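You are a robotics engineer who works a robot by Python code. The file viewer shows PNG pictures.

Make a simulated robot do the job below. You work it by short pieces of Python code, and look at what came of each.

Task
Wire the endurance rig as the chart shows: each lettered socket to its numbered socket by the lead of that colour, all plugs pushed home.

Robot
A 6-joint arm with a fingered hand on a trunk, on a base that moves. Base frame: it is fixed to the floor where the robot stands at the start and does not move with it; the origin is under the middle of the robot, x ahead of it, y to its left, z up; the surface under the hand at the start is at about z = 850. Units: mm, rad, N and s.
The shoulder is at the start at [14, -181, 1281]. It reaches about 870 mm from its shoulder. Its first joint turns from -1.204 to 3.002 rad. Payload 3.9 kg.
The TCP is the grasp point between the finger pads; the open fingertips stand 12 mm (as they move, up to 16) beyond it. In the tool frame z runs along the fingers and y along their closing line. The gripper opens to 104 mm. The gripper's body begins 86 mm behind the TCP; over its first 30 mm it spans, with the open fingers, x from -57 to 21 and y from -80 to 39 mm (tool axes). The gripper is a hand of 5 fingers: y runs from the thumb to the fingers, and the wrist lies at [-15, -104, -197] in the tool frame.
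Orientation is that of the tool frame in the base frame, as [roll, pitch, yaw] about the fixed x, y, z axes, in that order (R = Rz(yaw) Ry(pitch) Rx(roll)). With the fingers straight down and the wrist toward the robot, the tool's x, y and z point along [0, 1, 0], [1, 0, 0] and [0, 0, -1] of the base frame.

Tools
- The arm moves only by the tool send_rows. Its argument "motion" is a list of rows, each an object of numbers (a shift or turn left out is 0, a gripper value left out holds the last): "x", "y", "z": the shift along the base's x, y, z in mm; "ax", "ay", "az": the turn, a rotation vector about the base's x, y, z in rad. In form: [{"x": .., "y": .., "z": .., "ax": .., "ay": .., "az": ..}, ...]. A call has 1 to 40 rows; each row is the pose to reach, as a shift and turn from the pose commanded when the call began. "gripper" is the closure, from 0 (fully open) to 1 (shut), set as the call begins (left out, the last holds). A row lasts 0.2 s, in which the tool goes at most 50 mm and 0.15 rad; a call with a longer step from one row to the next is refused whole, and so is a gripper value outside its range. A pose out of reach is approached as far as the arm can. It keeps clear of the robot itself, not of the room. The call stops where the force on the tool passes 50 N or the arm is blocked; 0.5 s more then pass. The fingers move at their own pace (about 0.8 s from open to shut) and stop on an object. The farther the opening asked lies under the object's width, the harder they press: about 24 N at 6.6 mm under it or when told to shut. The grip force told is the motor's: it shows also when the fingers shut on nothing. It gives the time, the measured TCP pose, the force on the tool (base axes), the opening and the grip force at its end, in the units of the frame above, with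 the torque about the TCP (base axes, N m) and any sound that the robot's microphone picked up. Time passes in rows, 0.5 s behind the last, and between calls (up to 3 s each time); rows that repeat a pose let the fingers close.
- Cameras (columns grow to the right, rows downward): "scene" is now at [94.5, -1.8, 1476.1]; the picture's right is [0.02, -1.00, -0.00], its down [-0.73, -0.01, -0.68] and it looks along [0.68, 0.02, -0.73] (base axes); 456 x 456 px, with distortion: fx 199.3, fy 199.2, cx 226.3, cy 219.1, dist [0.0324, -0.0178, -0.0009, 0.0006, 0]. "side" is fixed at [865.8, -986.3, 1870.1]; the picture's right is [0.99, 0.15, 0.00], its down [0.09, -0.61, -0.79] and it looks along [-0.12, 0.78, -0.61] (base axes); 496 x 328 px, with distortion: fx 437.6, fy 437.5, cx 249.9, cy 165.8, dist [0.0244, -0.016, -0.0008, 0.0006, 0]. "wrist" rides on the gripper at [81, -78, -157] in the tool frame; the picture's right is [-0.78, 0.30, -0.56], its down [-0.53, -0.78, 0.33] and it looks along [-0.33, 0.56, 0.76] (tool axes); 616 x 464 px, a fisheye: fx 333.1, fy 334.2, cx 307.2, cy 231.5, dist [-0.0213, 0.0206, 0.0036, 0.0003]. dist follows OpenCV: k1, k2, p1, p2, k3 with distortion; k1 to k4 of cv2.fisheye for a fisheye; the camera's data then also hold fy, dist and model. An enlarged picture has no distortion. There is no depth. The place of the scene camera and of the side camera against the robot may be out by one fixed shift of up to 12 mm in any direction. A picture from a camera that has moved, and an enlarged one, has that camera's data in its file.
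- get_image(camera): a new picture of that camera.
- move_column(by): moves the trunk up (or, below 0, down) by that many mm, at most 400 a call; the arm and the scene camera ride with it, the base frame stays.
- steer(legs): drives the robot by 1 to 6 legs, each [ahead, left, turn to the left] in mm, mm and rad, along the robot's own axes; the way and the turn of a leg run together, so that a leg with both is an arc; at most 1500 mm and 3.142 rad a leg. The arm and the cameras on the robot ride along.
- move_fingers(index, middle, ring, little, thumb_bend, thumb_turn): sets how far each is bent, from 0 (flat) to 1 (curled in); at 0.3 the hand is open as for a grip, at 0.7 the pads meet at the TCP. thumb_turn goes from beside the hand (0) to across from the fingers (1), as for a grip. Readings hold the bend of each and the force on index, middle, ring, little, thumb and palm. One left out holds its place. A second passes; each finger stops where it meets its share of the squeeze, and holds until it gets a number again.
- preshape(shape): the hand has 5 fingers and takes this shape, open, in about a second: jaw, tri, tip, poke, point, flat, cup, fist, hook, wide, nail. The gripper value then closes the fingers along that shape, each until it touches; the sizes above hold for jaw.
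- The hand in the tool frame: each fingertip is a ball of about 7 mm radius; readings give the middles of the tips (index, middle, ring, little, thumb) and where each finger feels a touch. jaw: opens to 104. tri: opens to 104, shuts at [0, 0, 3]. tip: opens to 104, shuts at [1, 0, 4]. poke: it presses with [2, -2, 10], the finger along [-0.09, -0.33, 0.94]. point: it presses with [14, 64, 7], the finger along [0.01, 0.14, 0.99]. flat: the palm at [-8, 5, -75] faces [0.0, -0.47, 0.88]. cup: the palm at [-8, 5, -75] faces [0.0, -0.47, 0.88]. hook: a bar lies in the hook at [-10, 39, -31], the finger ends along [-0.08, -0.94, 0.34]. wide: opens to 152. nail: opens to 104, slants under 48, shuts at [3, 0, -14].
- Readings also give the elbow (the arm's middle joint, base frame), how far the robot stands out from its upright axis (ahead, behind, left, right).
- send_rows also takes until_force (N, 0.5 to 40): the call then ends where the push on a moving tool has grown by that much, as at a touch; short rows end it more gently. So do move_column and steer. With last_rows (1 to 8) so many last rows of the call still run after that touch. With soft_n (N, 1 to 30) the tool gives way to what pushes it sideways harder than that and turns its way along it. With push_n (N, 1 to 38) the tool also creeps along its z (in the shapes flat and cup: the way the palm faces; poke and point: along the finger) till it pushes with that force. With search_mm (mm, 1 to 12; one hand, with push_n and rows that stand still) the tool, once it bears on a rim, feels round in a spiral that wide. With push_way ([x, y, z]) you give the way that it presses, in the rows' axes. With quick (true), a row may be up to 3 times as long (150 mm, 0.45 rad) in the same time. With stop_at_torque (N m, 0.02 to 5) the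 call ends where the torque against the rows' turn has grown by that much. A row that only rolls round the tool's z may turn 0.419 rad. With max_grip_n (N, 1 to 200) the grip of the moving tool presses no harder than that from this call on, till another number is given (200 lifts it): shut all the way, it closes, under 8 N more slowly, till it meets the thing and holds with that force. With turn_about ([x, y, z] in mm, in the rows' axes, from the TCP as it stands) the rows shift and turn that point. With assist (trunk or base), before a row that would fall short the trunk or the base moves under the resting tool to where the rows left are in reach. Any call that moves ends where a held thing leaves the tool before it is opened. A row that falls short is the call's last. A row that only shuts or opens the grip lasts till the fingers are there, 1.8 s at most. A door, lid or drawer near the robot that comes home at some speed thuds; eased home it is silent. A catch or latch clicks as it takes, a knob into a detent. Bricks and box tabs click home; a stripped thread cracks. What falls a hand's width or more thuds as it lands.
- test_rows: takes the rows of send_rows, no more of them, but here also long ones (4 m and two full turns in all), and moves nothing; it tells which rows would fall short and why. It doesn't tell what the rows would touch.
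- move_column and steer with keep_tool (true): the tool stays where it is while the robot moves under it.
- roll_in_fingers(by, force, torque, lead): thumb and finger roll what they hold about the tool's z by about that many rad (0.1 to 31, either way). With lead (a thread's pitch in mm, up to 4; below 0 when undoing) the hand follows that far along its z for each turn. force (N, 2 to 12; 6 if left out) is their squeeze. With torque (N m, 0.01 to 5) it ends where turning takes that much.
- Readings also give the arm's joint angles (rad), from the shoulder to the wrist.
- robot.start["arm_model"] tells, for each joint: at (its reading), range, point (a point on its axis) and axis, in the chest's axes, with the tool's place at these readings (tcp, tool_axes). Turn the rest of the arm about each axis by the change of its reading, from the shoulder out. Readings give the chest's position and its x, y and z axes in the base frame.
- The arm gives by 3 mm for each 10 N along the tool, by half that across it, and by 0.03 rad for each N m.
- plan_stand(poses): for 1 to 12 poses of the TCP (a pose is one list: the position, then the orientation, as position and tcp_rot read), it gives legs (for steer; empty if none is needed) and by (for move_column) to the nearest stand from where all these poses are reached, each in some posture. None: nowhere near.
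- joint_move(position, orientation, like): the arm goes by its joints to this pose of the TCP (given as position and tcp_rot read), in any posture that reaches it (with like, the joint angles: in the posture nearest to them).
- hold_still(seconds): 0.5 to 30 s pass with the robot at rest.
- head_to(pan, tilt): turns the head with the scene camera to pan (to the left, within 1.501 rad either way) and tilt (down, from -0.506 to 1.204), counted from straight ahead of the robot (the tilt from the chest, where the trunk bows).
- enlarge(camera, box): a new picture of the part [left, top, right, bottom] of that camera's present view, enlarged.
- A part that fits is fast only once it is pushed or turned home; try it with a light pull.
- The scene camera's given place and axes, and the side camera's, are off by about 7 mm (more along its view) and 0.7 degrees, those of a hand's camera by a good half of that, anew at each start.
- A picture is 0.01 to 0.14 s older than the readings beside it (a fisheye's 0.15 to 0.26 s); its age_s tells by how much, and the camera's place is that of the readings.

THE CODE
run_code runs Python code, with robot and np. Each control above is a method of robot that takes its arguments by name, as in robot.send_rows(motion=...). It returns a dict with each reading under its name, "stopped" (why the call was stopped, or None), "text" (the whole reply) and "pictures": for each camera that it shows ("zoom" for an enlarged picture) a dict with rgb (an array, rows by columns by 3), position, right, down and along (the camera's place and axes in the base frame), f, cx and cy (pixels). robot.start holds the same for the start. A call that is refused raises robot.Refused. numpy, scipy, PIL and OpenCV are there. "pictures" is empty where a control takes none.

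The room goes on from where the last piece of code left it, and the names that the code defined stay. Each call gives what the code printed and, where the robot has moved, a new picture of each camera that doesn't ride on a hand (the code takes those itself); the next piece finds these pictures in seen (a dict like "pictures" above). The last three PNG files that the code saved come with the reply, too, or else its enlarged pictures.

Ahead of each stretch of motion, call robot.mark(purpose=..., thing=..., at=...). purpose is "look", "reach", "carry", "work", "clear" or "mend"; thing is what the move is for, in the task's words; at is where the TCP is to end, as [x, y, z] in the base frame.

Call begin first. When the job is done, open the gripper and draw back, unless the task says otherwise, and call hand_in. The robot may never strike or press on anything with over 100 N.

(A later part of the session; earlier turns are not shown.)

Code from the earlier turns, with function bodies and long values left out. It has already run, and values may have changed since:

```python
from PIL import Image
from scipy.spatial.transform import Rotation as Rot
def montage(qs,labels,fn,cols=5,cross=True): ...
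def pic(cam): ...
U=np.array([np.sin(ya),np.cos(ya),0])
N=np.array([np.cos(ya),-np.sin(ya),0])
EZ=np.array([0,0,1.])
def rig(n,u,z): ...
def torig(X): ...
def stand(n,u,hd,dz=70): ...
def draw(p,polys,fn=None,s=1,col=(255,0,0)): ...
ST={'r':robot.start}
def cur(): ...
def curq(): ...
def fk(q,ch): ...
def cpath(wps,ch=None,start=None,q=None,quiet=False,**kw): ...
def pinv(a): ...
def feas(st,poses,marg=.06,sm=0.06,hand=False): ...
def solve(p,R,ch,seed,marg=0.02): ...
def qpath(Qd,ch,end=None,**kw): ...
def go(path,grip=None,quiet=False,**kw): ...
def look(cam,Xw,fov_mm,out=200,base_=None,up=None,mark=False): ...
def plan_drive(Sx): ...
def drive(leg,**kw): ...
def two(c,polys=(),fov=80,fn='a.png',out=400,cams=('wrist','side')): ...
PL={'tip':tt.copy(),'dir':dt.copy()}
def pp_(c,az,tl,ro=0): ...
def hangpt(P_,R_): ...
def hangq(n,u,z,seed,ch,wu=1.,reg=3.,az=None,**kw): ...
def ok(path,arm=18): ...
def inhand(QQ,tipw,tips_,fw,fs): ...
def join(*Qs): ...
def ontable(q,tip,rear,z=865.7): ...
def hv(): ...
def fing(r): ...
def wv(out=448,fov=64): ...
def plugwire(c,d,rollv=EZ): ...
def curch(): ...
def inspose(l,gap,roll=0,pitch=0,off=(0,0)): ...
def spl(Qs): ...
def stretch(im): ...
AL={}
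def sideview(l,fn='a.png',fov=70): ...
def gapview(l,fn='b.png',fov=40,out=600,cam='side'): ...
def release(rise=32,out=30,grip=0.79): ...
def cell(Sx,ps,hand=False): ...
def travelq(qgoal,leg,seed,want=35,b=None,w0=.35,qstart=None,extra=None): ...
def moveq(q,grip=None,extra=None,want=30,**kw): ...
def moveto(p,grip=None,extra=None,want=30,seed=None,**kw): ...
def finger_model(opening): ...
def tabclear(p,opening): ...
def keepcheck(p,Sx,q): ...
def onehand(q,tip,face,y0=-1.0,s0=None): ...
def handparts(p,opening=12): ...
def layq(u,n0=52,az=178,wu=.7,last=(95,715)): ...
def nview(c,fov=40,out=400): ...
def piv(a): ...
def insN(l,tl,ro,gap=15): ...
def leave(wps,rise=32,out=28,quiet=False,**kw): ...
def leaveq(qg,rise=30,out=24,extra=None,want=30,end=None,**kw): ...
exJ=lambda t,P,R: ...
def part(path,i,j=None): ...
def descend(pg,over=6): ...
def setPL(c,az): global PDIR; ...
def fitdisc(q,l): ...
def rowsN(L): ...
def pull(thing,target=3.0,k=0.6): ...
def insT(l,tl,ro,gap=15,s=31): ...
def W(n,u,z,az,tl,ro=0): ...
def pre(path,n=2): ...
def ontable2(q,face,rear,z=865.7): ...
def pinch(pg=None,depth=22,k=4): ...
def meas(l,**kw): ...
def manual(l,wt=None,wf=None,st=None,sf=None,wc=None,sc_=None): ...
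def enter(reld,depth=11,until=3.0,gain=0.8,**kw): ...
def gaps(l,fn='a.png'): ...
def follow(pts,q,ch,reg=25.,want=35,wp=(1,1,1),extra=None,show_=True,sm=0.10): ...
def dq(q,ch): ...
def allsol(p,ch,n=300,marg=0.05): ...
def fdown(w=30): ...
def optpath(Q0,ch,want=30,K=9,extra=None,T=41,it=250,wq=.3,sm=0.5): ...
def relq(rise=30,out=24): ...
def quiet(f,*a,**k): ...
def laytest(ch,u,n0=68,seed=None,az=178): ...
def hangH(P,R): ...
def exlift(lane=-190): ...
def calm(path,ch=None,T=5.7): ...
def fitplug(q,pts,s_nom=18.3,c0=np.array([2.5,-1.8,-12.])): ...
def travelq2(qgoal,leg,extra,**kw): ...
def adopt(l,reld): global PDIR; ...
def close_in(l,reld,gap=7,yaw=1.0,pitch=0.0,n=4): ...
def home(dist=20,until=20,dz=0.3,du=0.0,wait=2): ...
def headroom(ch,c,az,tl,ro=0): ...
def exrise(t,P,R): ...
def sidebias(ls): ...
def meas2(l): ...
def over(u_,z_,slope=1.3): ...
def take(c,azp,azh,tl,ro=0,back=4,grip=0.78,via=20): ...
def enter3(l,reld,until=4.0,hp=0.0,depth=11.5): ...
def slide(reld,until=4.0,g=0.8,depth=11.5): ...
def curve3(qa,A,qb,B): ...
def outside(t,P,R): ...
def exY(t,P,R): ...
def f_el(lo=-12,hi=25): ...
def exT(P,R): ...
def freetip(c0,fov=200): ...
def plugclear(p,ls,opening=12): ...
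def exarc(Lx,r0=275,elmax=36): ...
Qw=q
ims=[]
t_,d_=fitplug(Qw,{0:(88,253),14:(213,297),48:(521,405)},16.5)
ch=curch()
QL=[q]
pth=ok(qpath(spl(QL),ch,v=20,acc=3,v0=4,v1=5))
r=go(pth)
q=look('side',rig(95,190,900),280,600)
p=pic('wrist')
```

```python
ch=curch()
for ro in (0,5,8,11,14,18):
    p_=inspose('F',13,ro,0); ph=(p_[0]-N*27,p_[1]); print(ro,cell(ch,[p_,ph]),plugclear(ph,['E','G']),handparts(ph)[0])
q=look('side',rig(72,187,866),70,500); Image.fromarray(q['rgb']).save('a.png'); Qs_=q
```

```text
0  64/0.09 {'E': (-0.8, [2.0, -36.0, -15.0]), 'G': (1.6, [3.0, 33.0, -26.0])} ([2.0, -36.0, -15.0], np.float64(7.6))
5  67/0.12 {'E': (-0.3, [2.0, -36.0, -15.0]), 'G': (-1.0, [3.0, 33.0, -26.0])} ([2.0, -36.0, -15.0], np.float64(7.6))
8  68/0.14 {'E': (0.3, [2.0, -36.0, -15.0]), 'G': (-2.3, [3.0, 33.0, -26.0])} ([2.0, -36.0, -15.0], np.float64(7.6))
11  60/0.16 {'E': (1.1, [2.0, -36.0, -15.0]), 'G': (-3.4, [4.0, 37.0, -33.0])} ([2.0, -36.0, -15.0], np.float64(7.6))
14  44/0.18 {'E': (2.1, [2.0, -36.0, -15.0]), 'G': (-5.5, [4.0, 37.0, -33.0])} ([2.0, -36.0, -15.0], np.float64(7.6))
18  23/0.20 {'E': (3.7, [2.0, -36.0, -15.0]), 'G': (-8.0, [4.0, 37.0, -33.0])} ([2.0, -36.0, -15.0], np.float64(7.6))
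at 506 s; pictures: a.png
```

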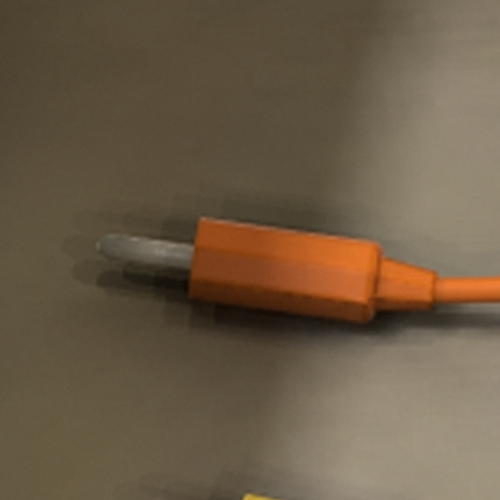

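```python
cF,azF=ontable(Qs_,(97,247),(437,290))
p_=inspose('F',13,5,0); qe=feas(ch,[p_])[1][0]
via=(p_[0]+N*22+EZ*26-U*8,p_[1]); qv=solve(*via,ch,qe); print(qv)
Qd=spl([curq(),qv,qe]); pth=ok(qpath(Qd,ch,end=p_,v=22,acc=4,v0=4,v1=3))
for i in range(len(pth[0])): print(torig(pth[0][i]).round(0),plugclear((pth[0][i],pth[1][i]),['E','G']))
```

```text
len 47.9 centre [ 78.  184.3 865.7] az -176.3
[-0.11  1.36  1.51  1.96 -1.04 -0.32]
rows 12 arm 90 rig@11 | hand 45 rig@11 | marg 0.37 j4@1 | smin 0.12@5 | dq 0.13 | err 0.000 | q [-0.11  1.28  1.56  1.85 -1.02 -0.26]
[  73.  181. 1066.] {'E': (68.3, [3.0, 30.0, -19.0]), 'G': (118.8, [4.0, 40.0, -40.0])}
[  73.  185. 1063.] {'E': (66.0, [3.0, 30.0, -19.0]), 'G': (115.1, [4.0, 40.0, -40.0])}
[  74.  192. 1057.] {'E': (62.9, [3.0, 30.0, -19.0]), 'G': (109.0, [4.0, 40.0, -40.0])}
[  76.  203. 1049.] {'E': (60.0, [3.0, 30.0, -19.0]), 'G': (100.5, [4.0, 37.0, -33.0])}
[  77.  216. 1039.] {'E': (55.4, [3.0, 12.0, -14.0]), 'G': (88.9, [3.0, 30.0, -19.0])}
[  78.  233. 1028.] {'E': (52.9, [3.0, 12.0, -14.0]), 'G': (74.5, [3.0, 30.0, -19.0])}
[  76.  251. 1019.] {'E': (46.1, [2.0, -36.0, -15.0]), 'G': (59.1, [3.0, 30.0, -19.0])}
[  67.  268. 1015.] {'E': (34.8, [2.0, -36.0, -15.0]), 'G': (43.3, [3.0, 30.0, -19.0])}
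[  55.  275. 1011.] {'E': (24.4, [2.0, -36.0, -15.0]), 'G': (29.2, [3.0, 30.0, -19.0])}
[  49.  277. 1001.] {'E': (14.9, [2.0, -36.0, -15.0]), 'G': (18.8, [3.0, 30.0, -19.0])}
[ 44. 278. 994.] {'E': (9.5, [2.0, -36.0, -15.0]), 'G': (12.6, [3.0, 30.0, -19.0])}
[ 41. 278. 990.] {'E': (7.1, [2.0, -36.0, -15.0]), 'G': (9.7, [3.0, 30.0, -19.0])}
at 506 s; pictures: none, as the robot has not moved
```

```python
robot.mark(purpose='carry',thing='orange plug into socket F',at=p_[0].tolist())
r=go(pth); fing(r); robot.get_image(camera='wrist')
rel=meas('F')
q=look('side',rig(95,220,930),280,500); Image.fromarray(q['rgb']).save('b.png')
```

```text
t=508.8 rig [ 40.4 279.7 989. ] F(n,u,z) [ 0.5 -0.8 -0.5] w 4.0 g 10.5 q [-0.12  1.28  1.56  1.86 -1.01 -0.28] stop: None
  tips [4.1, 7.5, -12.9] [3.1, -12.1, -14.6] f 10.0 9.7 ['touch: [[2.5, 3.5, -12.6], -, -, -, [2.9, -6.5, -12.6]]']
wrist disc [130.1 128.2] 33 tip [257.7 118.4] base [397.4 118.6] 4.8
side disc [142.9 154.9] 1 tip [287.  139.1] base [424.8 121.4] 1.7
tip rel socket (n,u,z) [13.85  0.43  1.64] res [ 0.29 -0.01 -0.3   0.  ] model says [12.04  1.16 -0.98] pin yaw 4.5 pitch -11.8
at 509 s; pictures: scene, side, a.png, b.png
```

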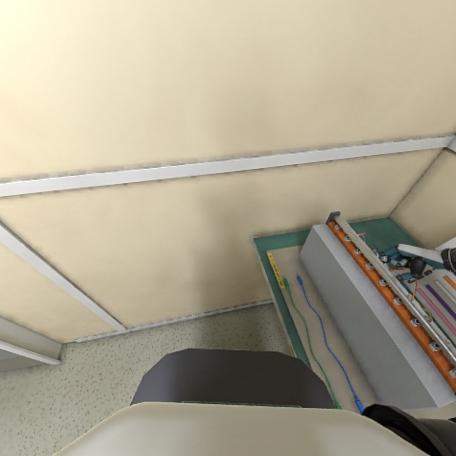

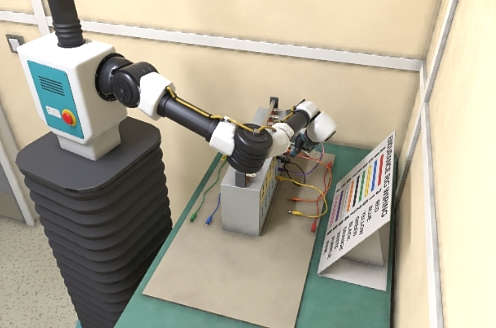

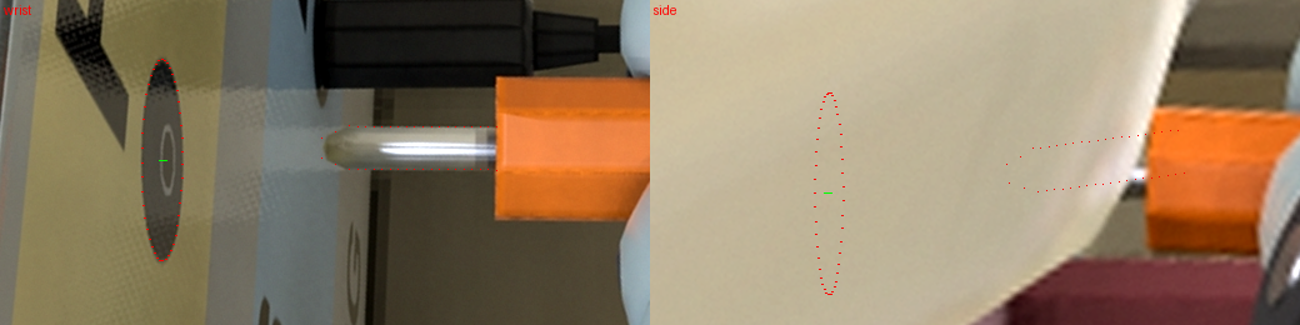

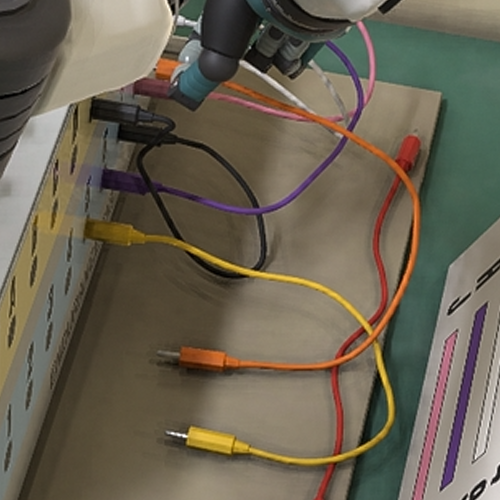

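```python
print(sidebias(['4','3','2','B','A']).round(1))
meas2('F')
q=AL['side']['q']; im=Image.fromarray(stretch(q['rgb'][40:240,370:520])).resize((750,1000),Image.BICUBIC); im.save('b.png')
```

```text
[[-7.7  3.5 37.9]
 [-6.8  3.5 41.4]
 [-5.4  3.5 41.2]
 [-5.2  2.5 39.5]
 [-4.3  1.5 39. ]]
{'wrist': (array([162.58, 160.24]), array([322.07, 148.01]), array([496.78, 148.21])), 'side': (array([169.28, 166.18]), array([368.21, 184.32]), array([541.69, 175.85]))}
at 509 s; pictures: a.png, b.png
```

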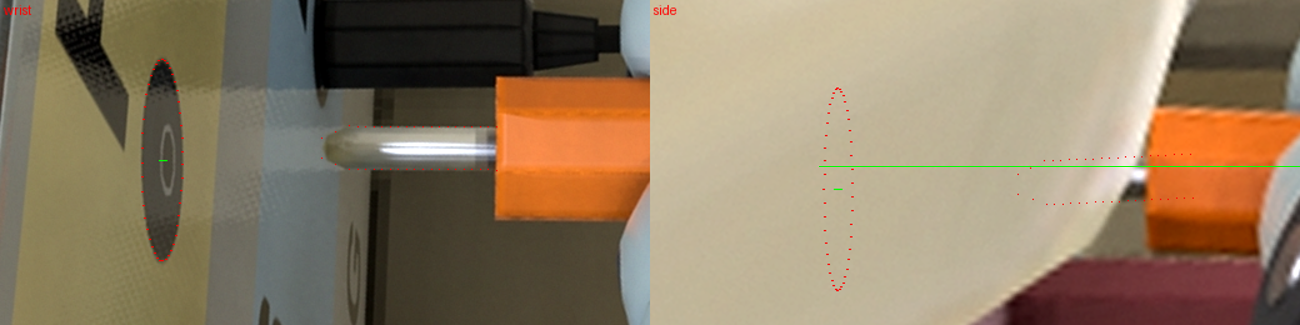

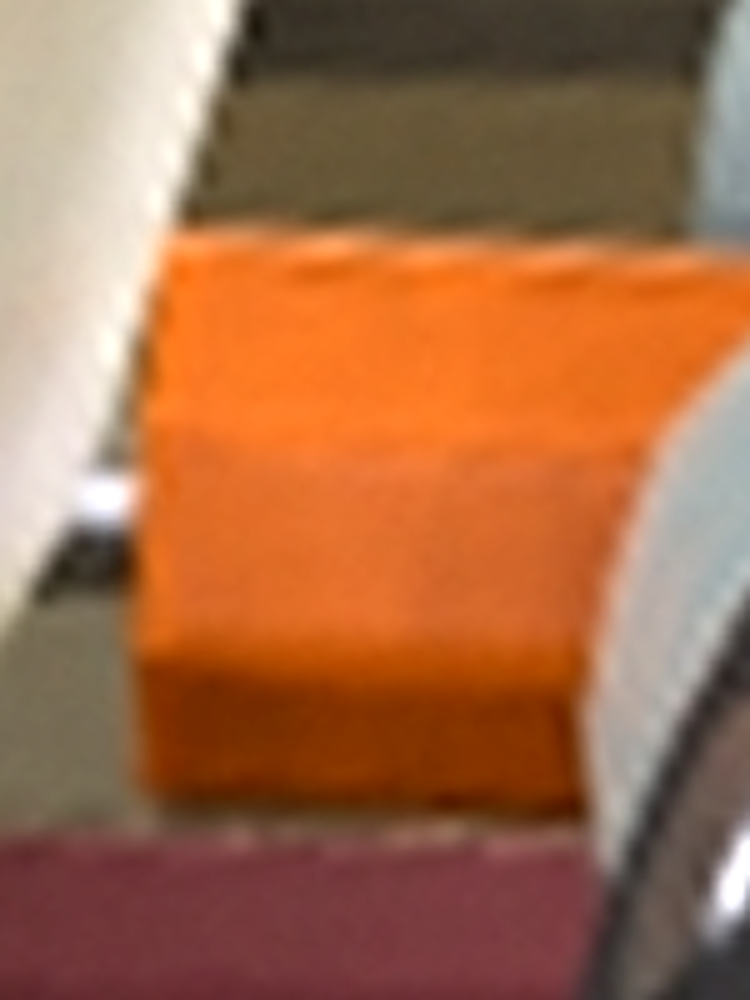

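```python
rel=manual('F',st=(975,172.5),sf=(1147.5,178.5),sc_=(816,165.5))
```

```text
tip rel socket (n,u,z) [12.55  1.81 -1.99] res [-0.03  0.    0.02 -0.  ] model says [12.04  1.16 -0.98] pin yaw -1.1 pitch 3.2
at 509 s; pictures: none, as the robot has not moved
```

```python
r=close_in('F',rel,5,1.0,0.5); robot.get_image(camera='wrist'); meas2('F')
```

```text
PL [30.1 -2.8 -0.2] [ 0.92 -0.04  0.39]
rows 5 arm 81 rig@4 | hand 36 rig@4 | marg 0.88 j2@4 | smin 0.12@4 | dq 0.05 | err 0.000 | q [-0.23  1.38  1.64  1.92 -0.87 -0.24]
t=509.8 rig [ 32.8 276.7 993.1] F(n,u,z) [0.1 0.4 0.3] w 4.0 g 10.6 q [-0.24  1.38  1.64  1.92 -0.87 -0.24] stop: None
  tips [4.1, 7.5, -12.9] [3.1, -12.1, -14.6] f 10.0 9.7 ['touch: [[3.2, 3.6, -12.1], -, -, -, [3.0, -7.0, -12.5]]']
{'wrist': (array([220.24, 163.91]), array([292.14, 163.98]), array([467.85, 166.96])), 'side': (array([218.15, 171.18]), array([280.43, 167.07]), array([454.38, 170.84]))}
at 510 s; pictures: scene, side, a.png
```

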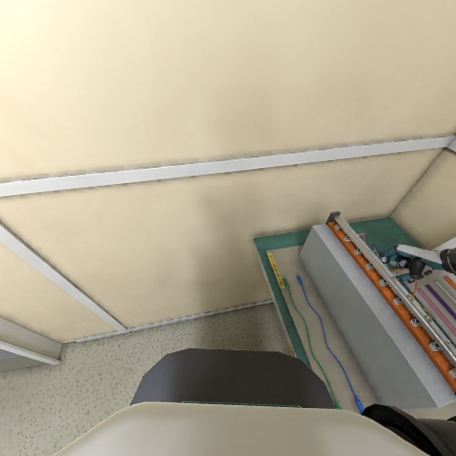

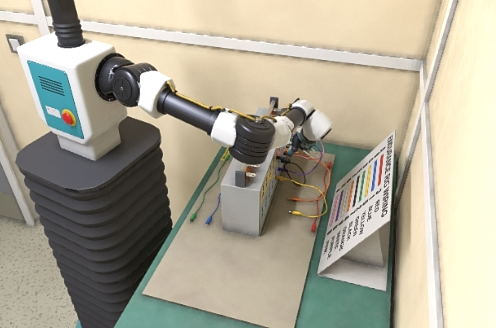

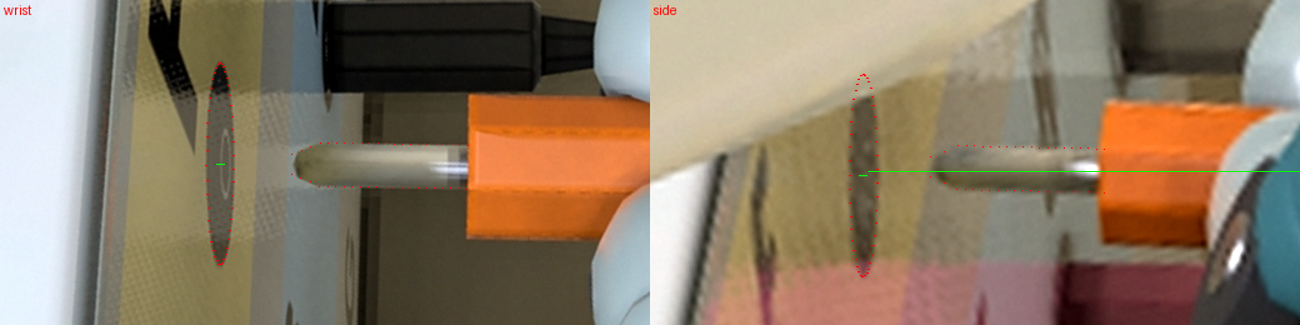

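```python
rel=manual('F',sc_=(863,175))
robot.mark(purpose='work',thing='orange plug into socket F',at=(cur()[0]-N*19).tolist())
dep=slide(rel,until=4.0); robot.get_image(camera='wrist'); sideview('F')
```

```text
tip rel socket (n,u,z) [ 5.76 -0.43  1.09] res [-0.07  0.    0.07 -0.  ] model says [ 4.55 -0.71  1.36] pin yaw 0.7 pitch 1.0
t=511.6 rig [ 20.1 278.4 991.8] F(n,u,z) [-2.7 -0.6  0.1] w 4.0 g 19.5 q [-0.29  1.43  1.69  1.94 -0.8  -0.22] stop: stopped in row 6: the force on the tool changed by as much as was asked; the commanded pose now lies on the row's line, as far along as the tool got
  tips [4.1, 7.5, -12.9] [3.1, -12.1, -14.6] f 17.2 16.3 ['touch: [[4.3, 4.4, -11.0], -, -, -, [4.0, -6.9, -10.5]]']
moved [-12.7   1.8  -1.3] pin in by 6.9 [([2.0, -36.0, -15.0], np.float64(3.3)), ([2.0, -36.0, -15.0], np.float64(3.8)), ([2.0, -36.0, -15.0], np.float64(5.3))]
at 512 s; pictures: scene, side, a.png
```

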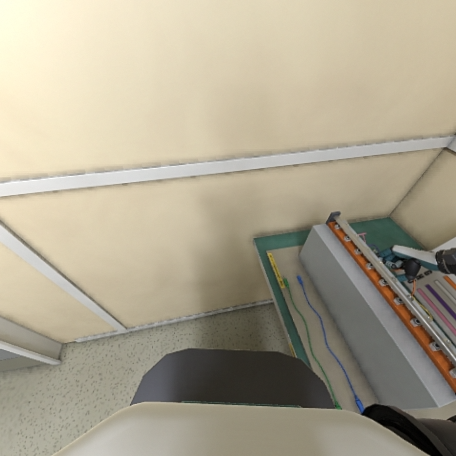

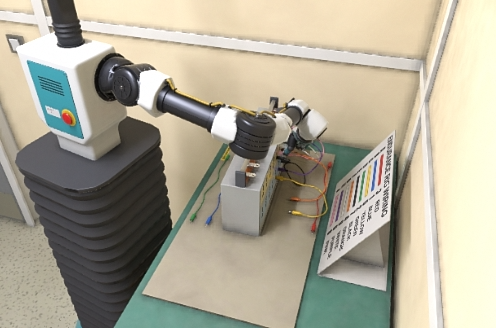

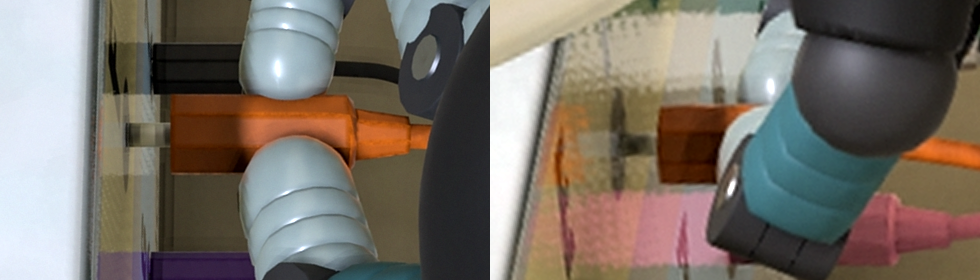

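```python
r=home(20,until=28,wait=0,du=-2.5); robot.get_image(camera='wrist'); gaps('F')
```

```text
rows 8 arm 56 rig@7 | hand 3 rig@7 | marg 0.75 j0@7 | smin 0.06@7 | dq 0.02 | err 0.000 | q [-0.4   1.53  1.76  2.02 -0.66 -0.2 ]
t=513.4 rig [ 10.6 276.9 992.2] F(n,u,z) [14.4  1.6 -2.1] w 5.0 g 24.2 q [-0.45  1.6   1.74  2.11 -0.61 -0.26] stop: None
  tips [3.8, 8.9, -13.3] [0.9, -11.5, -15.6] f 23.5 20.2 ['touch: [[3.9, 3.8, -9.8], -, -, -, [2.1, -6.6, -11.5]]', 'heard: snap']
at 513 s; pictures: scene, side, a.png
```

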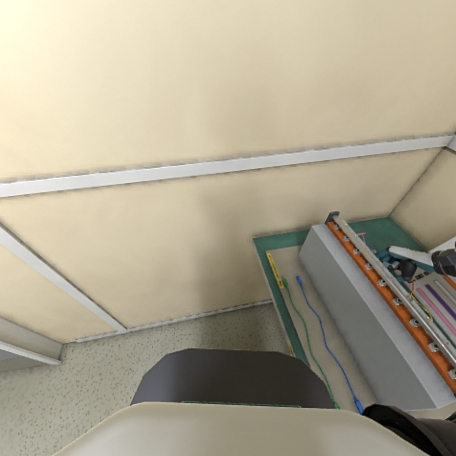

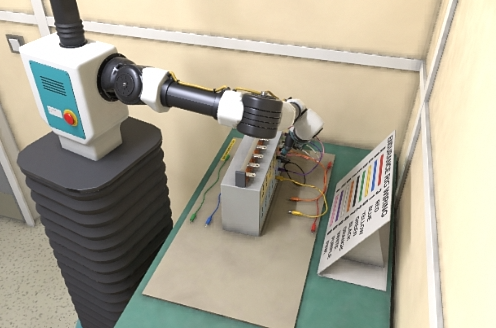

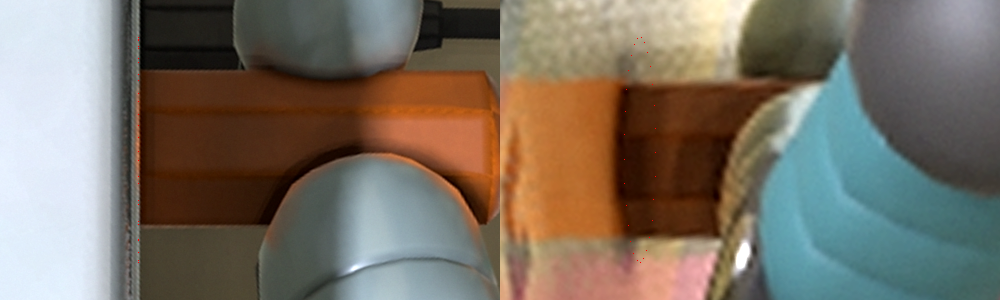

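```python
r=pull('orange plug in socket F',3,0.67); robot.get_image(camera='wrist'); gaps('F')
q=look('side',rig(78,184,866),110,600); q['rgb']=stretch(q['rgb']); draw(q,plugwire(cF,pinv(azF)),'b.png'); Qs_=q
```

```text
t=514.5 rig [ 12.9 276.7 991.5] F(n,u,z) [-2.4  3.4 -3.5] w 4.5 g 24.4 q [-0.37  1.5   1.72  2.02 -0.71 -0.24] stop: None
  tips [3.8, 8.9, -13.3] [4.0, -11.9, -16.3] f 23.9 18.6 ['touch: [[4.7, 5.0, -10.1], -, -, -, [3.8, -7.0, -12.6]]']
at 515 s; pictures: scene, side, a.png, b.png
```

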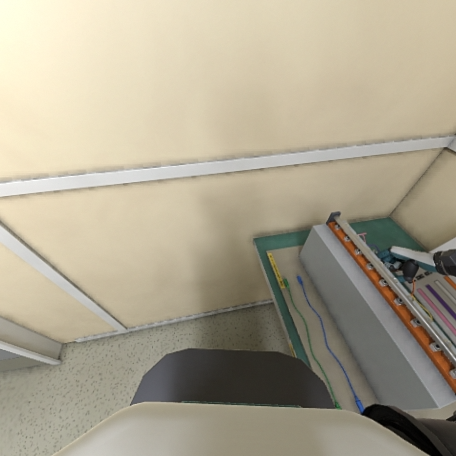

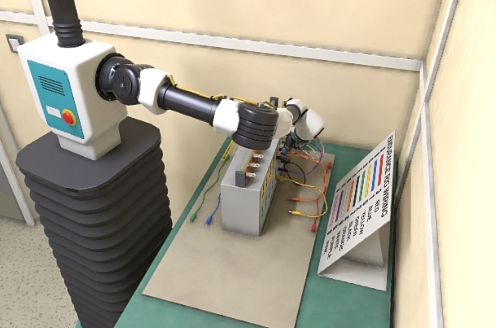

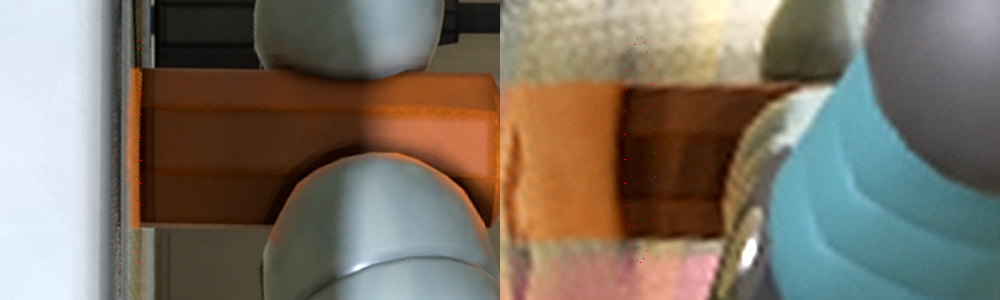

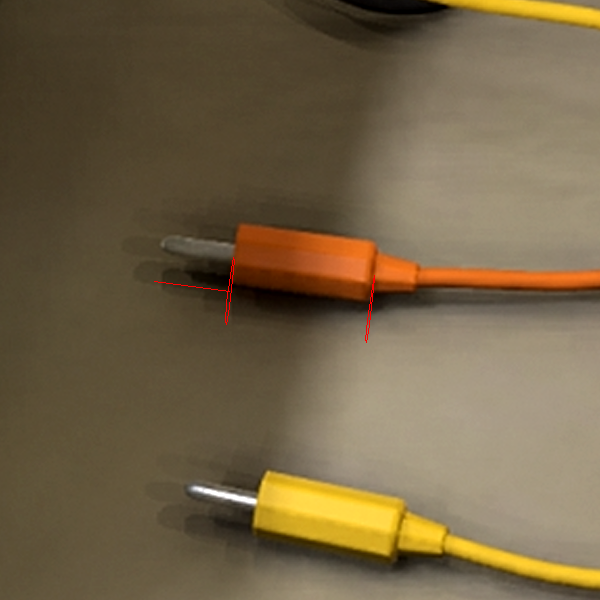

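```python
cF,azF=ontable(Qs_,(161,244),(419,277)); ch=curch()
for az in (184,180,176,172): print(az,[headroom(ch,cF-4.5*pinv(azF),az,28,ro) for ro in (0,-2,2)])
ph=pp_(cF+30*EZ-4.5*pinv(azF),180,28,0); qh=feas(ch,[ph])[1][0]; dq(qh,ch)
R1=relq(); dq(R1[-1],ch)
Qg=follow([(58,235,1030),(68,195,1010),(76,188,950)],R1[-1],ch,reg=25,want=35)
```

```text
len 48.0 centre [ 77.2 194.7 865.7] az -176.5
184 [' 12/0.18 h120 ', ' 13/0.17 h120 ', ' 10/0.18 h120 ']
180 [' 25/0.19 h110 ', ' 27/0.19 h110 ', ' 23/0.19 h110 ']
176 [' 37/0.20 h100 ', ' 38/0.20 h 90 ', ' 35/0.20 h100 ']
172 [' 44/0.21 h 80 ', ' 45/0.21 h 80 ', ' 42/0.21 h 90 ']
[ 77. 195. 882.] az -178 el   5 z [-0.5  0.  -0.9] [-0.15  1.12  1.15  2.06 -1.09 -0.83] (41, 'table', 5) [0.19]
[  37.  279. 1021.] az -180 el   2 z [-0.4 -0.1 -0.9] [-0.32  1.56  1.64  2.13 -0.78 -0.31] (46, 'rig', 5) [0.05]
[  59.  236. 1029.] az  175 el  14 z [-0.6 -0.1 -0.8] [-0.19  1.45  1.41  2.2  -1.14 -0.28] (79, 'rig', 5) [0.1]
[  68.  195. 1010.] az  173 el  15 z [-0.6 -0.2 -0.7] [-0.23  1.44  1.34  2.18 -1.24 -0.29] (86, 'rig', 5) [0.1]
[ 76. 188. 950.] az  165 el  15 z [-0.7 -0.1 -0.7] [-0.26  1.32  1.27  2.13 -1.12 -0.3 ] (82, 'chart', 4) [0.14]
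at 515 s; pictures: none, as the robot has not moved
```

```python
pp,R_=cur(); up=-R_[:,2]; up=up-N*(up@N); up/=np.linalg.norm(up)
tiltR=lambda R,a:Rot.from_rotvec(-R[:,1]*np.radians(a)).as_matrix()@R
print(np.degrees(np.arcsin(tiltR(R_,5)[2,0])),np.degrees(np.arcsin(R_[2,0])))
```

```text
19.199481404475364 24.178818954520747
at 515 s; pictures: none, as the robot has not moved
```

```python
tiltR=lambda R,a:Rot.from_rotvec(R[:,1]*np.radians(a)).as_matrix()@R
R1=cpath([(pp+up*13+N*7,tiltR(R_,1.5)),(pp+up*28+N*26,tiltR(R_,6))],v=2,v0=2,v1=2)[2]
ph=pp_(cF+30*EZ-4.5*pinv(azF),178,28,0); qh=feas(ch,[ph])[1][0]
def exF(t,P,R):
    return (np.maximum(np.minimum(1022,1022-(205-P[...,1])*30)-P[...,2],0)**2*(P[...,1]>202)).sum(1)/30
qm=solve(*W(68,200,1010,178,33,2),ch,Qg[1]); dq(qm,ch)
qm2=solve(*W(74,190,950,177,30,0),ch,Qg[2]); dq(qm2,ch)
qm0=solve(*W(56,245,1027,180,33,4),ch,Qg[0]); dq(qm0,ch)
Qd=join(R1,spl([R1[-1],qm0,qm,qm2,qh])[1:])
pth=ok(qpath(Qd,ch,end=ph,v=30,acc=5,v0=4,v1=5))
for i in range(0,len(pth[0]),1): print(plugclear((pth[0][i],pth[1][i]),['E'],16)['E'][0],end=' '); dq(pth[2][i],ch)
```

```text
rows 21 arm 65 rig@0 | hand 16 rig@0 | marg 0.79 j3@9 | smin 0.07@4 | dq 0.02 | err 0.000 | q [-0.14  1.37  1.55  2.04 -1.01 -0.28]
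Traceback (most recent call last):
  File "code321", line 6, in <module>
    qm=solve(*W(68,200,1010,178,33,2),ch,Qg[1]); dq(qm,ch)
                                                 ~~^^^^^^^
  File "code161", line 13, in dq
    P_,R_=fk(q,ch); d=R_[0]@PDIR; z=np.array([N,U,EZ])@R_[0][:,2]
          ~~^^^^^^
  File "code20", line 13, in fk
    _,_,_,tp,tR=bchain(np.atleast_2d(q)); return tp@ch[1].T+ch[0],ch[1]@tR
                ~~~~~~^^^^^^^^^^^^^^^^^^
  File "code14", line 7, in bchain
    d=(q[:,i]-Q0[i])[:,None,None];Ri=I3+np.sin(d)*KXa[i]+(1-np.cos(d))*KX2a[i]
       ~~~~~~^~~~~~
TypeError: unsupported operand type(s) for -: 'NoneType' and 'float'
at 515 s; pictures: none, as the robot has not moved
```

```python
Qg=follow([(58,240,1028),(68,197,1008),(75,190,945)],R1[-1],ch,reg=25,want=35,extra=lambda P_,R_:(((np.degrees(np.arctan2(R_[:,:,0]@U,R_[:,:,0]@N))-179+180)%360-180)*.6)[:,None])
Qd=join(R1,spl([R1[-1],*Qg,qh])[1:])
pth=ok(qpath(Qd,ch,end=ph,v=30,acc=5,v0=4,v1=5))
for i in range(0,len(pth[0]),1): print(plugclear((pth[0][i],pth[1][i]),['E'],16)['E'][0],end=' '); dq(pth[2][i],ch)
```

```text
[  60.  240. 1028.] az -176 el   6 z [-0.5 -0.2 -0.9] [-0.14  1.43  1.49  2.04 -1.16 -0.33] (69, 'rig', 5) [0.1]
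[  68.  197. 1008.] az -173 el   6 z [-0.4 -0.3 -0.8] [-0.18  1.42  1.44  2.   -1.27 -0.39] (69, 'rig', 5) [0.1]
[ 75. 190. 945.] az -175 el   3 z [-0.4 -0.3 -0.9] [-0.21  1.3   1.39  1.91 -1.16 -0.48] (75, 'rig', 5) [0.14]
rows 16 arm 60 chart@15 | hand 16 rig@0 | marg 0.74 j4@8 | smin 0.07@1 | dq 0.10 | err 0.000 | q [-0.19  1.14  1.18  2.09 -1.03 -0.8 ]
-3.5 [ 13. 277. 991.] az -180 el   2 z [-0.4 -0.1 -0.9] [-0.36  1.49  1.72  2.01 -0.72 -0.23] (16, 'rig', 5) [0.07]
-1.1 [ 15. 277. 996.] az -180 el   2 z [-0.4 -0.1 -0.9] [-0.36  1.51  1.71  2.04 -0.73 -0.24] (18, 'rig', 5) [0.07]
5.4 [  20.  278. 1004.] az  180 el   3 z [-0.4 -0.1 -0.9] [-0.33  1.5   1.68  2.07 -0.77 -0.27] (26, 'rig', 5) [0.07]
11.9 [  27.  278. 1011.] az  180 el   5 z [-0.5 -0.1 -0.9] [-0.26  1.47  1.64  2.07 -0.85 -0.27] (35, 'rig', 5) [0.09]
19.6 [  35.  279. 1017.] az  180 el   7 z [-0.5 -0.1 -0.9] [-0.18  1.41  1.58  2.05 -0.96 -0.27] (46, 'rig', 5) [0.11]
28.9 [  47.  267. 1023.] az -179 el   7 z [-0.5 -0.1 -0.9] [-0.14  1.4   1.53  2.04 -1.06 -0.29] (59, 'rig', 5) [0.11]
39.8 [  60.  243. 1028.] az -177 el   6 z [-0.5 -0.2 -0.9] [-0.14  1.43  1.49  2.04 -1.15 -0.33] (69, 'rig', 5) [0.1]
30.0 [  63.  216. 1019.] az -174 el   6 z [-0.5 -0.3 -0.8] [-0.15  1.43  1.46  2.02 -1.24 -0.37] (67, 'rig', 5) [0.1]
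30.3 [  70.  195. 1003.] az -173 el   6 z [-0.4 -0.3 -0.8] [-0.18  1.42  1.44  1.99 -1.27 -0.4 ] (71, 'rig', 5) [0.1]
38.4 [ 75. 190. 976.] az -173 el   4 z [-0.4 -0.3 -0.9] [-0.2   1.37  1.42  1.94 -1.22 -0.44] (75, 'rig', 5) [0.12]
42.4 [ 75. 190. 948.] az -174 el   3 z [-0.4 -0.3 -0.9] [-0.21  1.31  1.4   1.91 -1.17 -0.47] (75, 'rig', 5) [0.14]
48.5 [ 75. 191. 923.] az -176 el   3 z [-0.4 -0.2 -0.9] [-0.21  1.25  1.35  1.92 -1.12 -0.55] (76, 'rig', 5) [0.16]
59.4 [ 75. 191. 903.] az -177 el   4 z [-0.4 -0.1 -0.9] [-0.21  1.2   1.29  1.96 -1.08 -0.64] (61, 'table', 5) [0.18]
67.9 [ 76. 192. 891.] az -178 el   4 z [-0.5 -0.1 -0.9] [-0.2   1.17  1.23  2.02 -1.05 -0.72] (49, 'table', 5) [0.19]
72.8 [ 77. 194. 885.] az -179 el   5 z [-0.5 -0.  -0.9] [-0.2   1.15  1.2   2.06 -1.04 -0.77] (44, 'table', 5) [0.19]
75.2 [ 77. 195. 882.] az -180 el   5 z [-0.5  0.  -0.9] [-0.19  1.14  1.18  2.09 -1.03 -0.8 ] (41, 'table', 5) [0.19]
at 515 s; pictures: none, as the robot has not moved
```

```python
robot.mark(purpose='clear',thing='orange plug in socket F',at=pth[0][5].tolist())
r=go(pre(part(pth,0,7),2),grip=0.85); fing(r)
robot.mark(purpose='reach',thing='free orange plug',at=(ph[0]-EZ*28).tolist())
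r=go(part(pth,6),grip=0.78); fing(r)
robot.get_image(camera='wrist'); QQ=two(cF,plugwire(cF,pinv(azF)),80,'a.png',500)
q=look('side',rig(90,200,920),300,600); Image.fromarray(q['rgb']).save('b.png')
```

```text
t=518.2 rig [  60.8  241.2 1029.1] F(n,u,z) [-0.9 -0.4 -0.8] w 17.1 g 0.0 q [-0.16  1.45  1.49  2.06 -1.13 -0.34] stop: None
  tips [2.9, 15.6, -13.9] [3.2, -16.4, -15.0] f 0.0 0.1 []
t=520.5 rig [ 77.3 192.9 882.6] F(n,u,z) [-0.1 -0.9 -0.4] w 22.7 g 0.0 q [-0.19  1.14  1.17  2.09 -1.04 -0.81] stop: None
  tips [2.5, 19.8, -14.0] [3.9, -19.2, -15.3] f 0.0 0.0 []
at 521 s; pictures: scene, side, a.png, b.png
```

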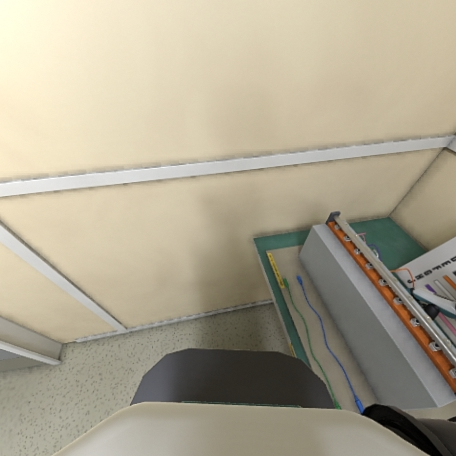

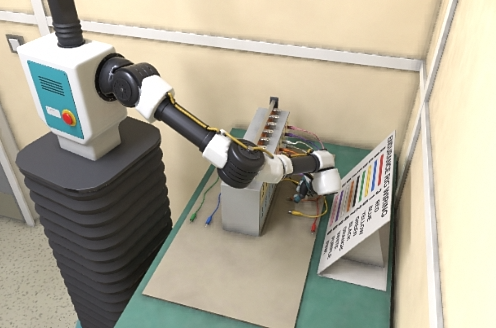

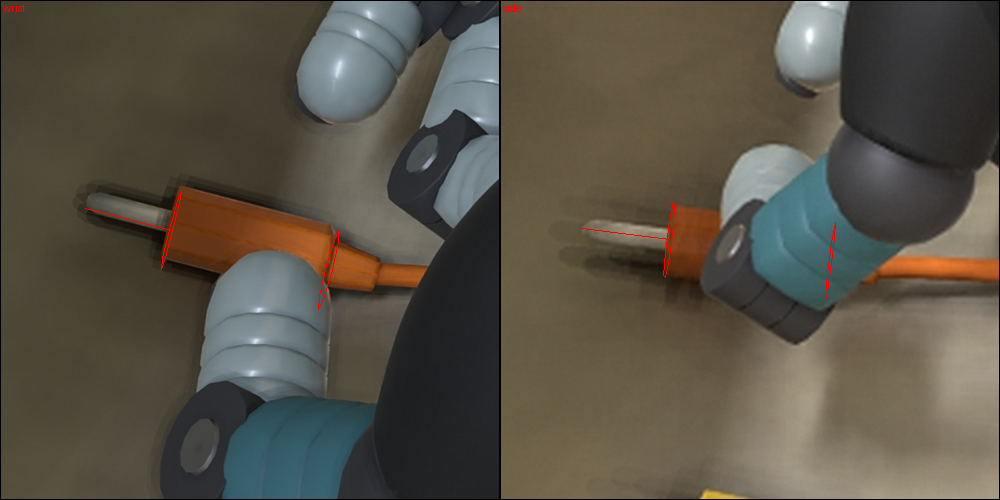

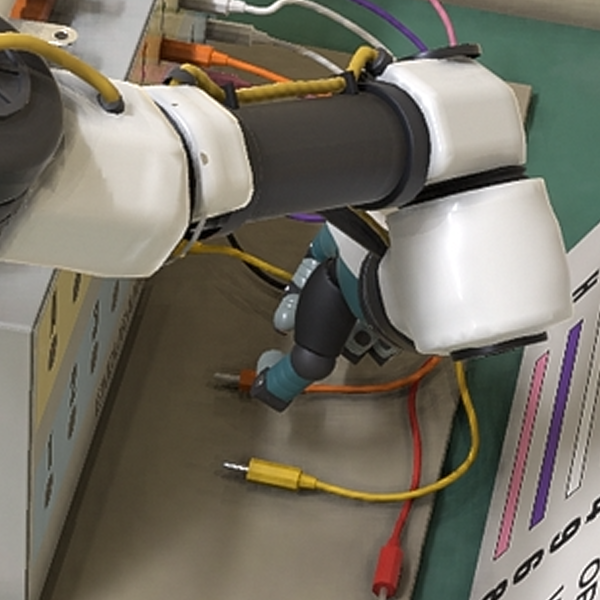

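```python
c,az=ontable(QQ[0],(85,200),(378,276))
pg=pp_(c+2.5*EZ-4.5*pinv(az),179,28,-0.5); print(cell(curch(),[pg]))
r=pinch(pg); setPL(c,az)
robot.get_image(camera='wrist'); QQ=two(c,plugwire(c,pinv(az)),80,'a.png',500)
```

```text
len 48.5 centre [ 76.6 195.9 865.7] az -176.9
 25/0.19
t=523.1 rig [ 75.8 197.8 853.9] F(n,u,z) [0.7 0.3 0.6] w 22.9 g 0.0 q [-0.05  1.02  1.03  1.96 -1.13 -0.87] stop: stopped in row 10: the force on the tool changed by as much as was asked; the commanded pose now lies on the row's line, as far along as the tool got
tip heights [867.71 869.05]
t=525.4 rig [ 77.7 197.8 852.6] F(n,u,z) [-0.6 -0.5  3.4] w 7.5 g 5.8 q [-0.04  1.01  1.02  1.96 -1.13 -0.88] stop: None
  tips [4.2, 10.0, -13.8] [4.2, -13.0, -15.8] f 6.3 7.1 ['touch: [[2.9, 3.6, -13.3], -, -, -, [4.2, -8.2, -12.3]]']
PL [30.9 -3.8  1.7] [ 0.88 -0.07  0.47] pinch from face 18.8 c [  2.1  -1.3 -13.8]
at 525 s; pictures: scene, side, a.png
```

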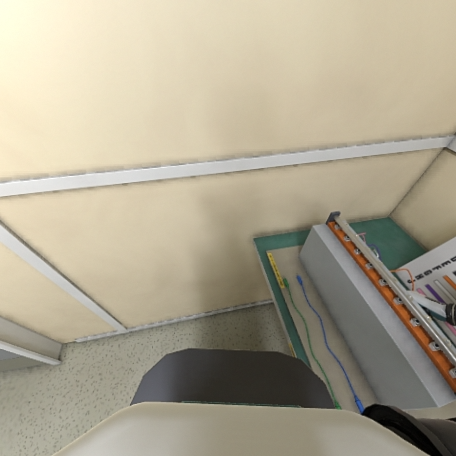

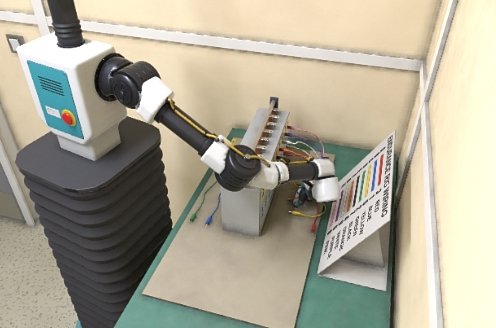

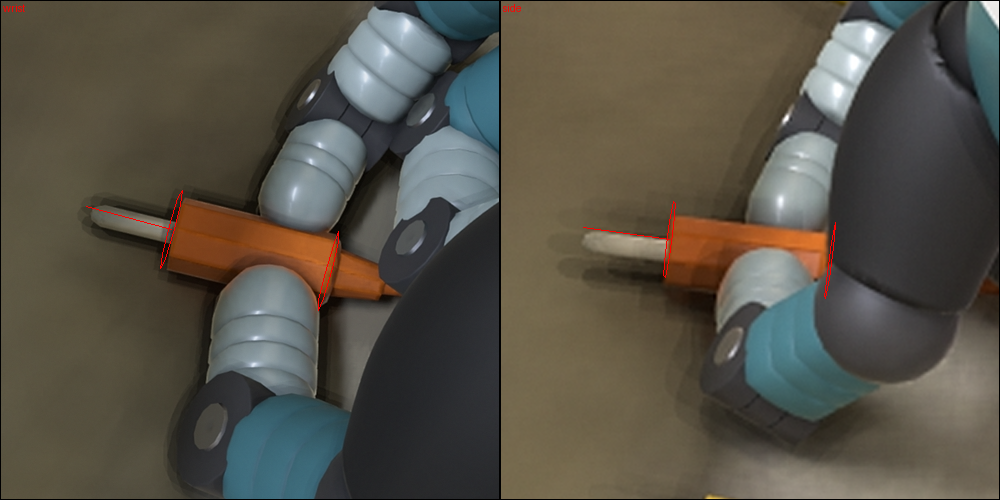

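```python
c,az=ontable(QQ[0],(90,212),(384,280)); setPL(c,az); ch=curch()
for hd in (76,74,72):
  for ro in (0,3):
    for pit in (0,2):
        p_=inspose('4',13,ro,pit); ph=(p_[0]-N*29,p_[1]); print(hd,ro,pit,cell(stand(-509,18,hd,68),[p_,ph]),plugclear((p_[0]-N*27,p_[1]),['5','E']),handparts((p_[0]-N*27,p_[1]))[0])
```

```text
len 48.3 centre [ 77.3 196.2 865.7] az -174.8
PL [30.2 -4.5  1.4] [ 0.87 -0.11  0.47] pinch from face 18.1 c [  2.1  -0.9 -13.8]
76 0 0      .   {'5': (4.3, [3.0, 33.0, -26.0]), 'E': (27.9, [5.0, 22.0, -62.0])} ([2.0, -36.0, -15.0], np.float64(4.6))
76 0 2  45/0.09 {'5': (3.5, [3.0, 33.0, -26.0]), 'E': (29.9, [5.0, 22.0, -62.0])} ([2.0, -36.0, -15.0], np.float64(4.6))
76 3 0      .   {'5': (2.8, [3.0, 33.0, -26.0]), 'E': (27.6, [5.0, 22.0, -62.0])} ([2.0, -36.0, -15.0], np.float64(4.6))
76 3 2  45/0.08 {'5': (2.1, [3.0, 33.0, -26.0]), 'E': (29.7, [5.0, 22.0, -62.0])} ([2.0, -36.0, -15.0], np.float64(4.7))
74 0 0  42/0.10 {'5': (4.3, [3.0, 33.0, -26.0]), 'E': (27.9, [5.0, 22.0, -62.0])} ([2.0, -36.0, -15.0], np.float64(4.6))
74 0 2  45/0.12 {'5': (3.5, [3.0, 33.0, -26.0]), 'E': (29.9, [5.0, 22.0, -62.0])} ([2.0, -36.0, -15.0], np.float64(4.6))
74 3 0  42/0.10 {'5': (2.8, [3.0, 33.0, -26.0]), 'E': (27.6, [5.0, 22.0, -62.0])} ([2.0, -36.0, -15.0], np.float64(4.6))
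74 3 2  45/0.12 {'5': (2.1, [3.0, 33.0, -26.0]), 'E': (29.7, [5.0, 22.0, -62.0])} ([2.0, -36.0, -15.0], np.float64(4.7))
72 0 0  42/0.14 {'5': (4.3, [3.0, 33.0, -26.0]), 'E': (27.9, [5.0, 22.0, -62.0])} ([2.0, -36.0, -15.0], np.float64(4.6))
72 0 2  45/0.16 {'5': (3.5, [3.0, 33.0, -26.0]), 'E': (29.9, [5.0, 22.0, -62.0])} ([2.0, -36.0, -15.0], np.float64(4.6))
72 3 0  42/0.14 {'5': (2.8, [3.0, 33.0, -26.0]), 'E': (27.6, [5.0, 22.0, -62.0])} ([2.0, -36.0, -15.0], np.float64(4.6))
72 3 2  45/0.16 {'5': (2.1, [3.0, 33.0, -26.0]), 'E': (29.7, [5.0, 22.0, -62.0])} ([2.0, -36.0, -15.0], np.float64(4.7))
at 525 s; pictures: none, as the robot has not moved
```

```python
p_=inspose('4',30,0,1); p_=(p_[0]+U*3-EZ*3,p_[1]); pp,R_=cur()
pth=ok(cpath([(pp+EZ*18-N*2,R_),p_],v=16,v0=4,v1=4,acc=4))
robot.mark(purpose='carry',thing='orange plug into socket 4',at=inspose('4',13,0,0)[0].tolist())
r=go(pre(pth,3),grip=1.0,max_grip_n=200); fing(r)
leg=plan_drive((-511,-20,76))
r=drive(leg,keep_tool=True); fing(r)
ch=curch(); p_=inspose('4',13,0,0); print(cell(ch,[p_,(p_[0]-N*29,p_[1])]))
robot.get_image(camera='wrist'); pp,R_=cur(); c=pp+R_@(PL['tip']-27*PL['dir']); QQ=[wv(500,70), look('side',pp+R_@PL['c'],70,500)]
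montage([dict(rgb=np.array(draw(q,plugwire(c,R_@PL['dir'])))) for q in QQ],['wrist','side'],'b.png',2)
```

```text
rows 8 arm 22 bar@0 | hand 11 table@0 | marg 0.42 j3@7 | smin 0.15@7 | dq 0.12 | err 0.000 | q [-0.49  1.34  1.34  2.44 -0.8  -0.84]
t=527.8 rig [ 56.6 183.7 899.7] F(n,u,z) [-0.2  0.7 -0.1] w 4.7 g 11.7 q [-0.49  1.35  1.35  2.44 -0.78 -0.84] stop: None
  tips [4.3, 7.7, -14.8] [3.7, -12.4, -14.7] f 11.1 10.6 ['touch: [[3.0, 4.4, -11.6], -, -, -, [4.4, -7.6, -11.6]]']
leg [-37.379, -6.936, -0.0] gaps [18, 18, 19, 19, 19, 19, 20] ((44, 'rig', 5, np.float64(0.8)), 18, 133)
t=529.1 rig [ 57.8 182.3 902.3] F(n,u,z) [ 0.   0.6 -0.3] w 4.9 g 10.3 q [-0.27  1.2   1.34  2.1  -0.88 -0.62] stop: None
stand [-510.  -25.] 76.0 gap [ 19. 129.]
  tips [4.3, 7.7, -14.8] [3.7, -12.4, -14.7] f 10.9 10.5 ['touch: [[2.6, 4.3, -12.4], -, -, -, [3.7, -6.8, -12.3]]']
 42/0.13
at 529 s; pictures: scene, side, b.png
```

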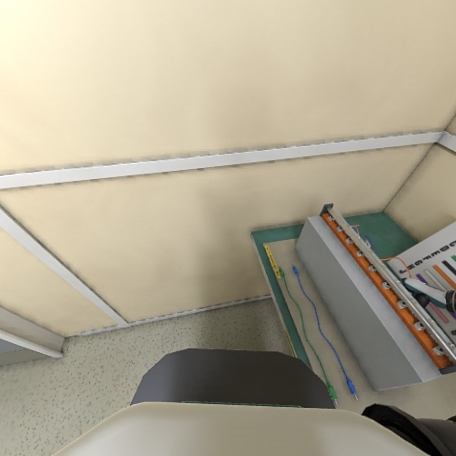

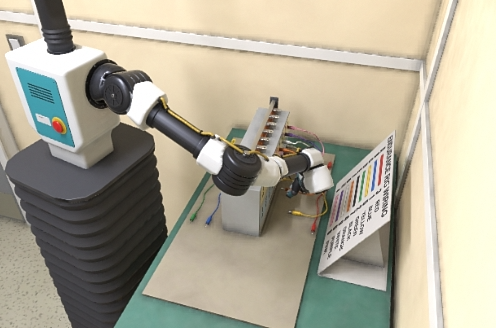

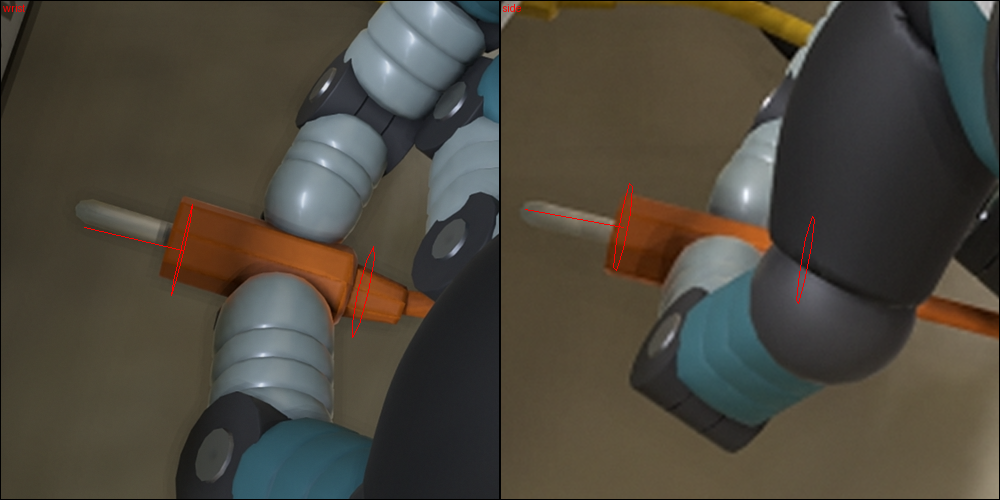

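```python
tt,dt=inhand(QQ,(76,209),(522,209),(172,238),(615,232))
PL['tip']=tt; PL['dir']=dt; PDIR=dt
p_=inspose('4',12,0,0); print(np.degrees(np.arcsin(p_[1][2,0])),cell(ch,[p_,(p_[0]-N*28,p_[1])]),handparts((p_[0]-N*26,p_[1])))
```

```text
tip [ 15.44 -24.88 -57.7 ] [33.6, 33.6] face [ -2.08  -8.   -41.98] [34.8, 34.8] len 29.0 dir [ 0.6  -0.58 -0.54] tilt -41.9 axis at pinch [-12.31   1.86 -32.81] from face 16.9
-41.89009850571734 -89/0.43 [([-15.0, -50.0, -128.0], np.float64(-90.7)), ([-15.0, -30.0, -105.0], np.float64(-66.5)), ([5.0, -20.0, -95.0], np.float64(-43.4)), ([0.0, -42.0, -68.0], np.float64(-42.5))]
at 529 s; pictures: none, as the robot has not moved
```

```python
tt,dt=inhand(QQ,(76,209),(22,209),(172,238),(115,232))
PL['tip']=tt; PL['dir']=dt; PDIR=dt
p_=inspose('4',12,0,0); print(np.degrees(np.arcsin(p_[1][2,0])),cell(ch,[p_,(p_[0]-N*28,p_[1])]),handparts((p_[0]-N*26,p_[1])))
```

```text
tip [30.42 -0.48  5.64] [0.6, 0.6] face [17.85  0.39 -0.43] [0.2, 0.2] len 14.0 dir [ 0.9  -0.06  0.43] tilt 25.8 axis at pinch [ 0.06  1.62 -9.02] from face 19.8
25.771930855399123  42/0.11 [([2.0, -36.0, -15.0], np.float64(8.0)), ([2.0, -36.0, -15.0], np.float64(8.5)), ([2.0, -36.0, -15.0], np.float64(10.0)), ([2.0, -30.0, -15.0], np.float64(10.3))]
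at 529 s; pictures: none, as the robot has not moved
```

```python
p_=inspose('4',12,0,1,(1,2)); pth=ok(cpath([p_],v=14,v0=4,v1=3))
r=go(pth); fing(r); robot.get_image(camera='wrist'); rel=meas('4')
```

```text
rows 3 arm 72 rig@2 | hand 39 rig@2 | marg 0.67 j3@2 | smin 0.16@2 | dq 0.07 | err 0.000 | q [-0.39  1.3   1.46  2.19 -0.77 -0.65]
t=530.2 rig [ 40.9 182.7 911.7] F(n,u,z) [ 0.1  0.8 -0.6] w 4.9 g 10.5 q [-0.4   1.31  1.46  2.2  -0.76 -0.66] stop: None
  tips [4.3, 7.7, -14.8] [3.7, -12.4, -14.7] f 10.9 10.4 ['touch: [[3.4, 3.9, -11.9], -, -, -, [3.1, -7.1, -11.9]]']
wrist disc [155.1 148.3] 45 tip [280.2 133. ] base [420.  133.4] 5.4
side disc [138.8 147.6] 25 tip [269. 117.] base [408.  118.2] 4.8
tip rel socket (n,u,z) [13.37 -0.32  4.27] res [ 0.06 -0.02 -0.07  0.02] model says [10.52  3.34  0.85] pin yaw -0.3 pitch 1.0
at 530 s; pictures: scene, side, a.png
```

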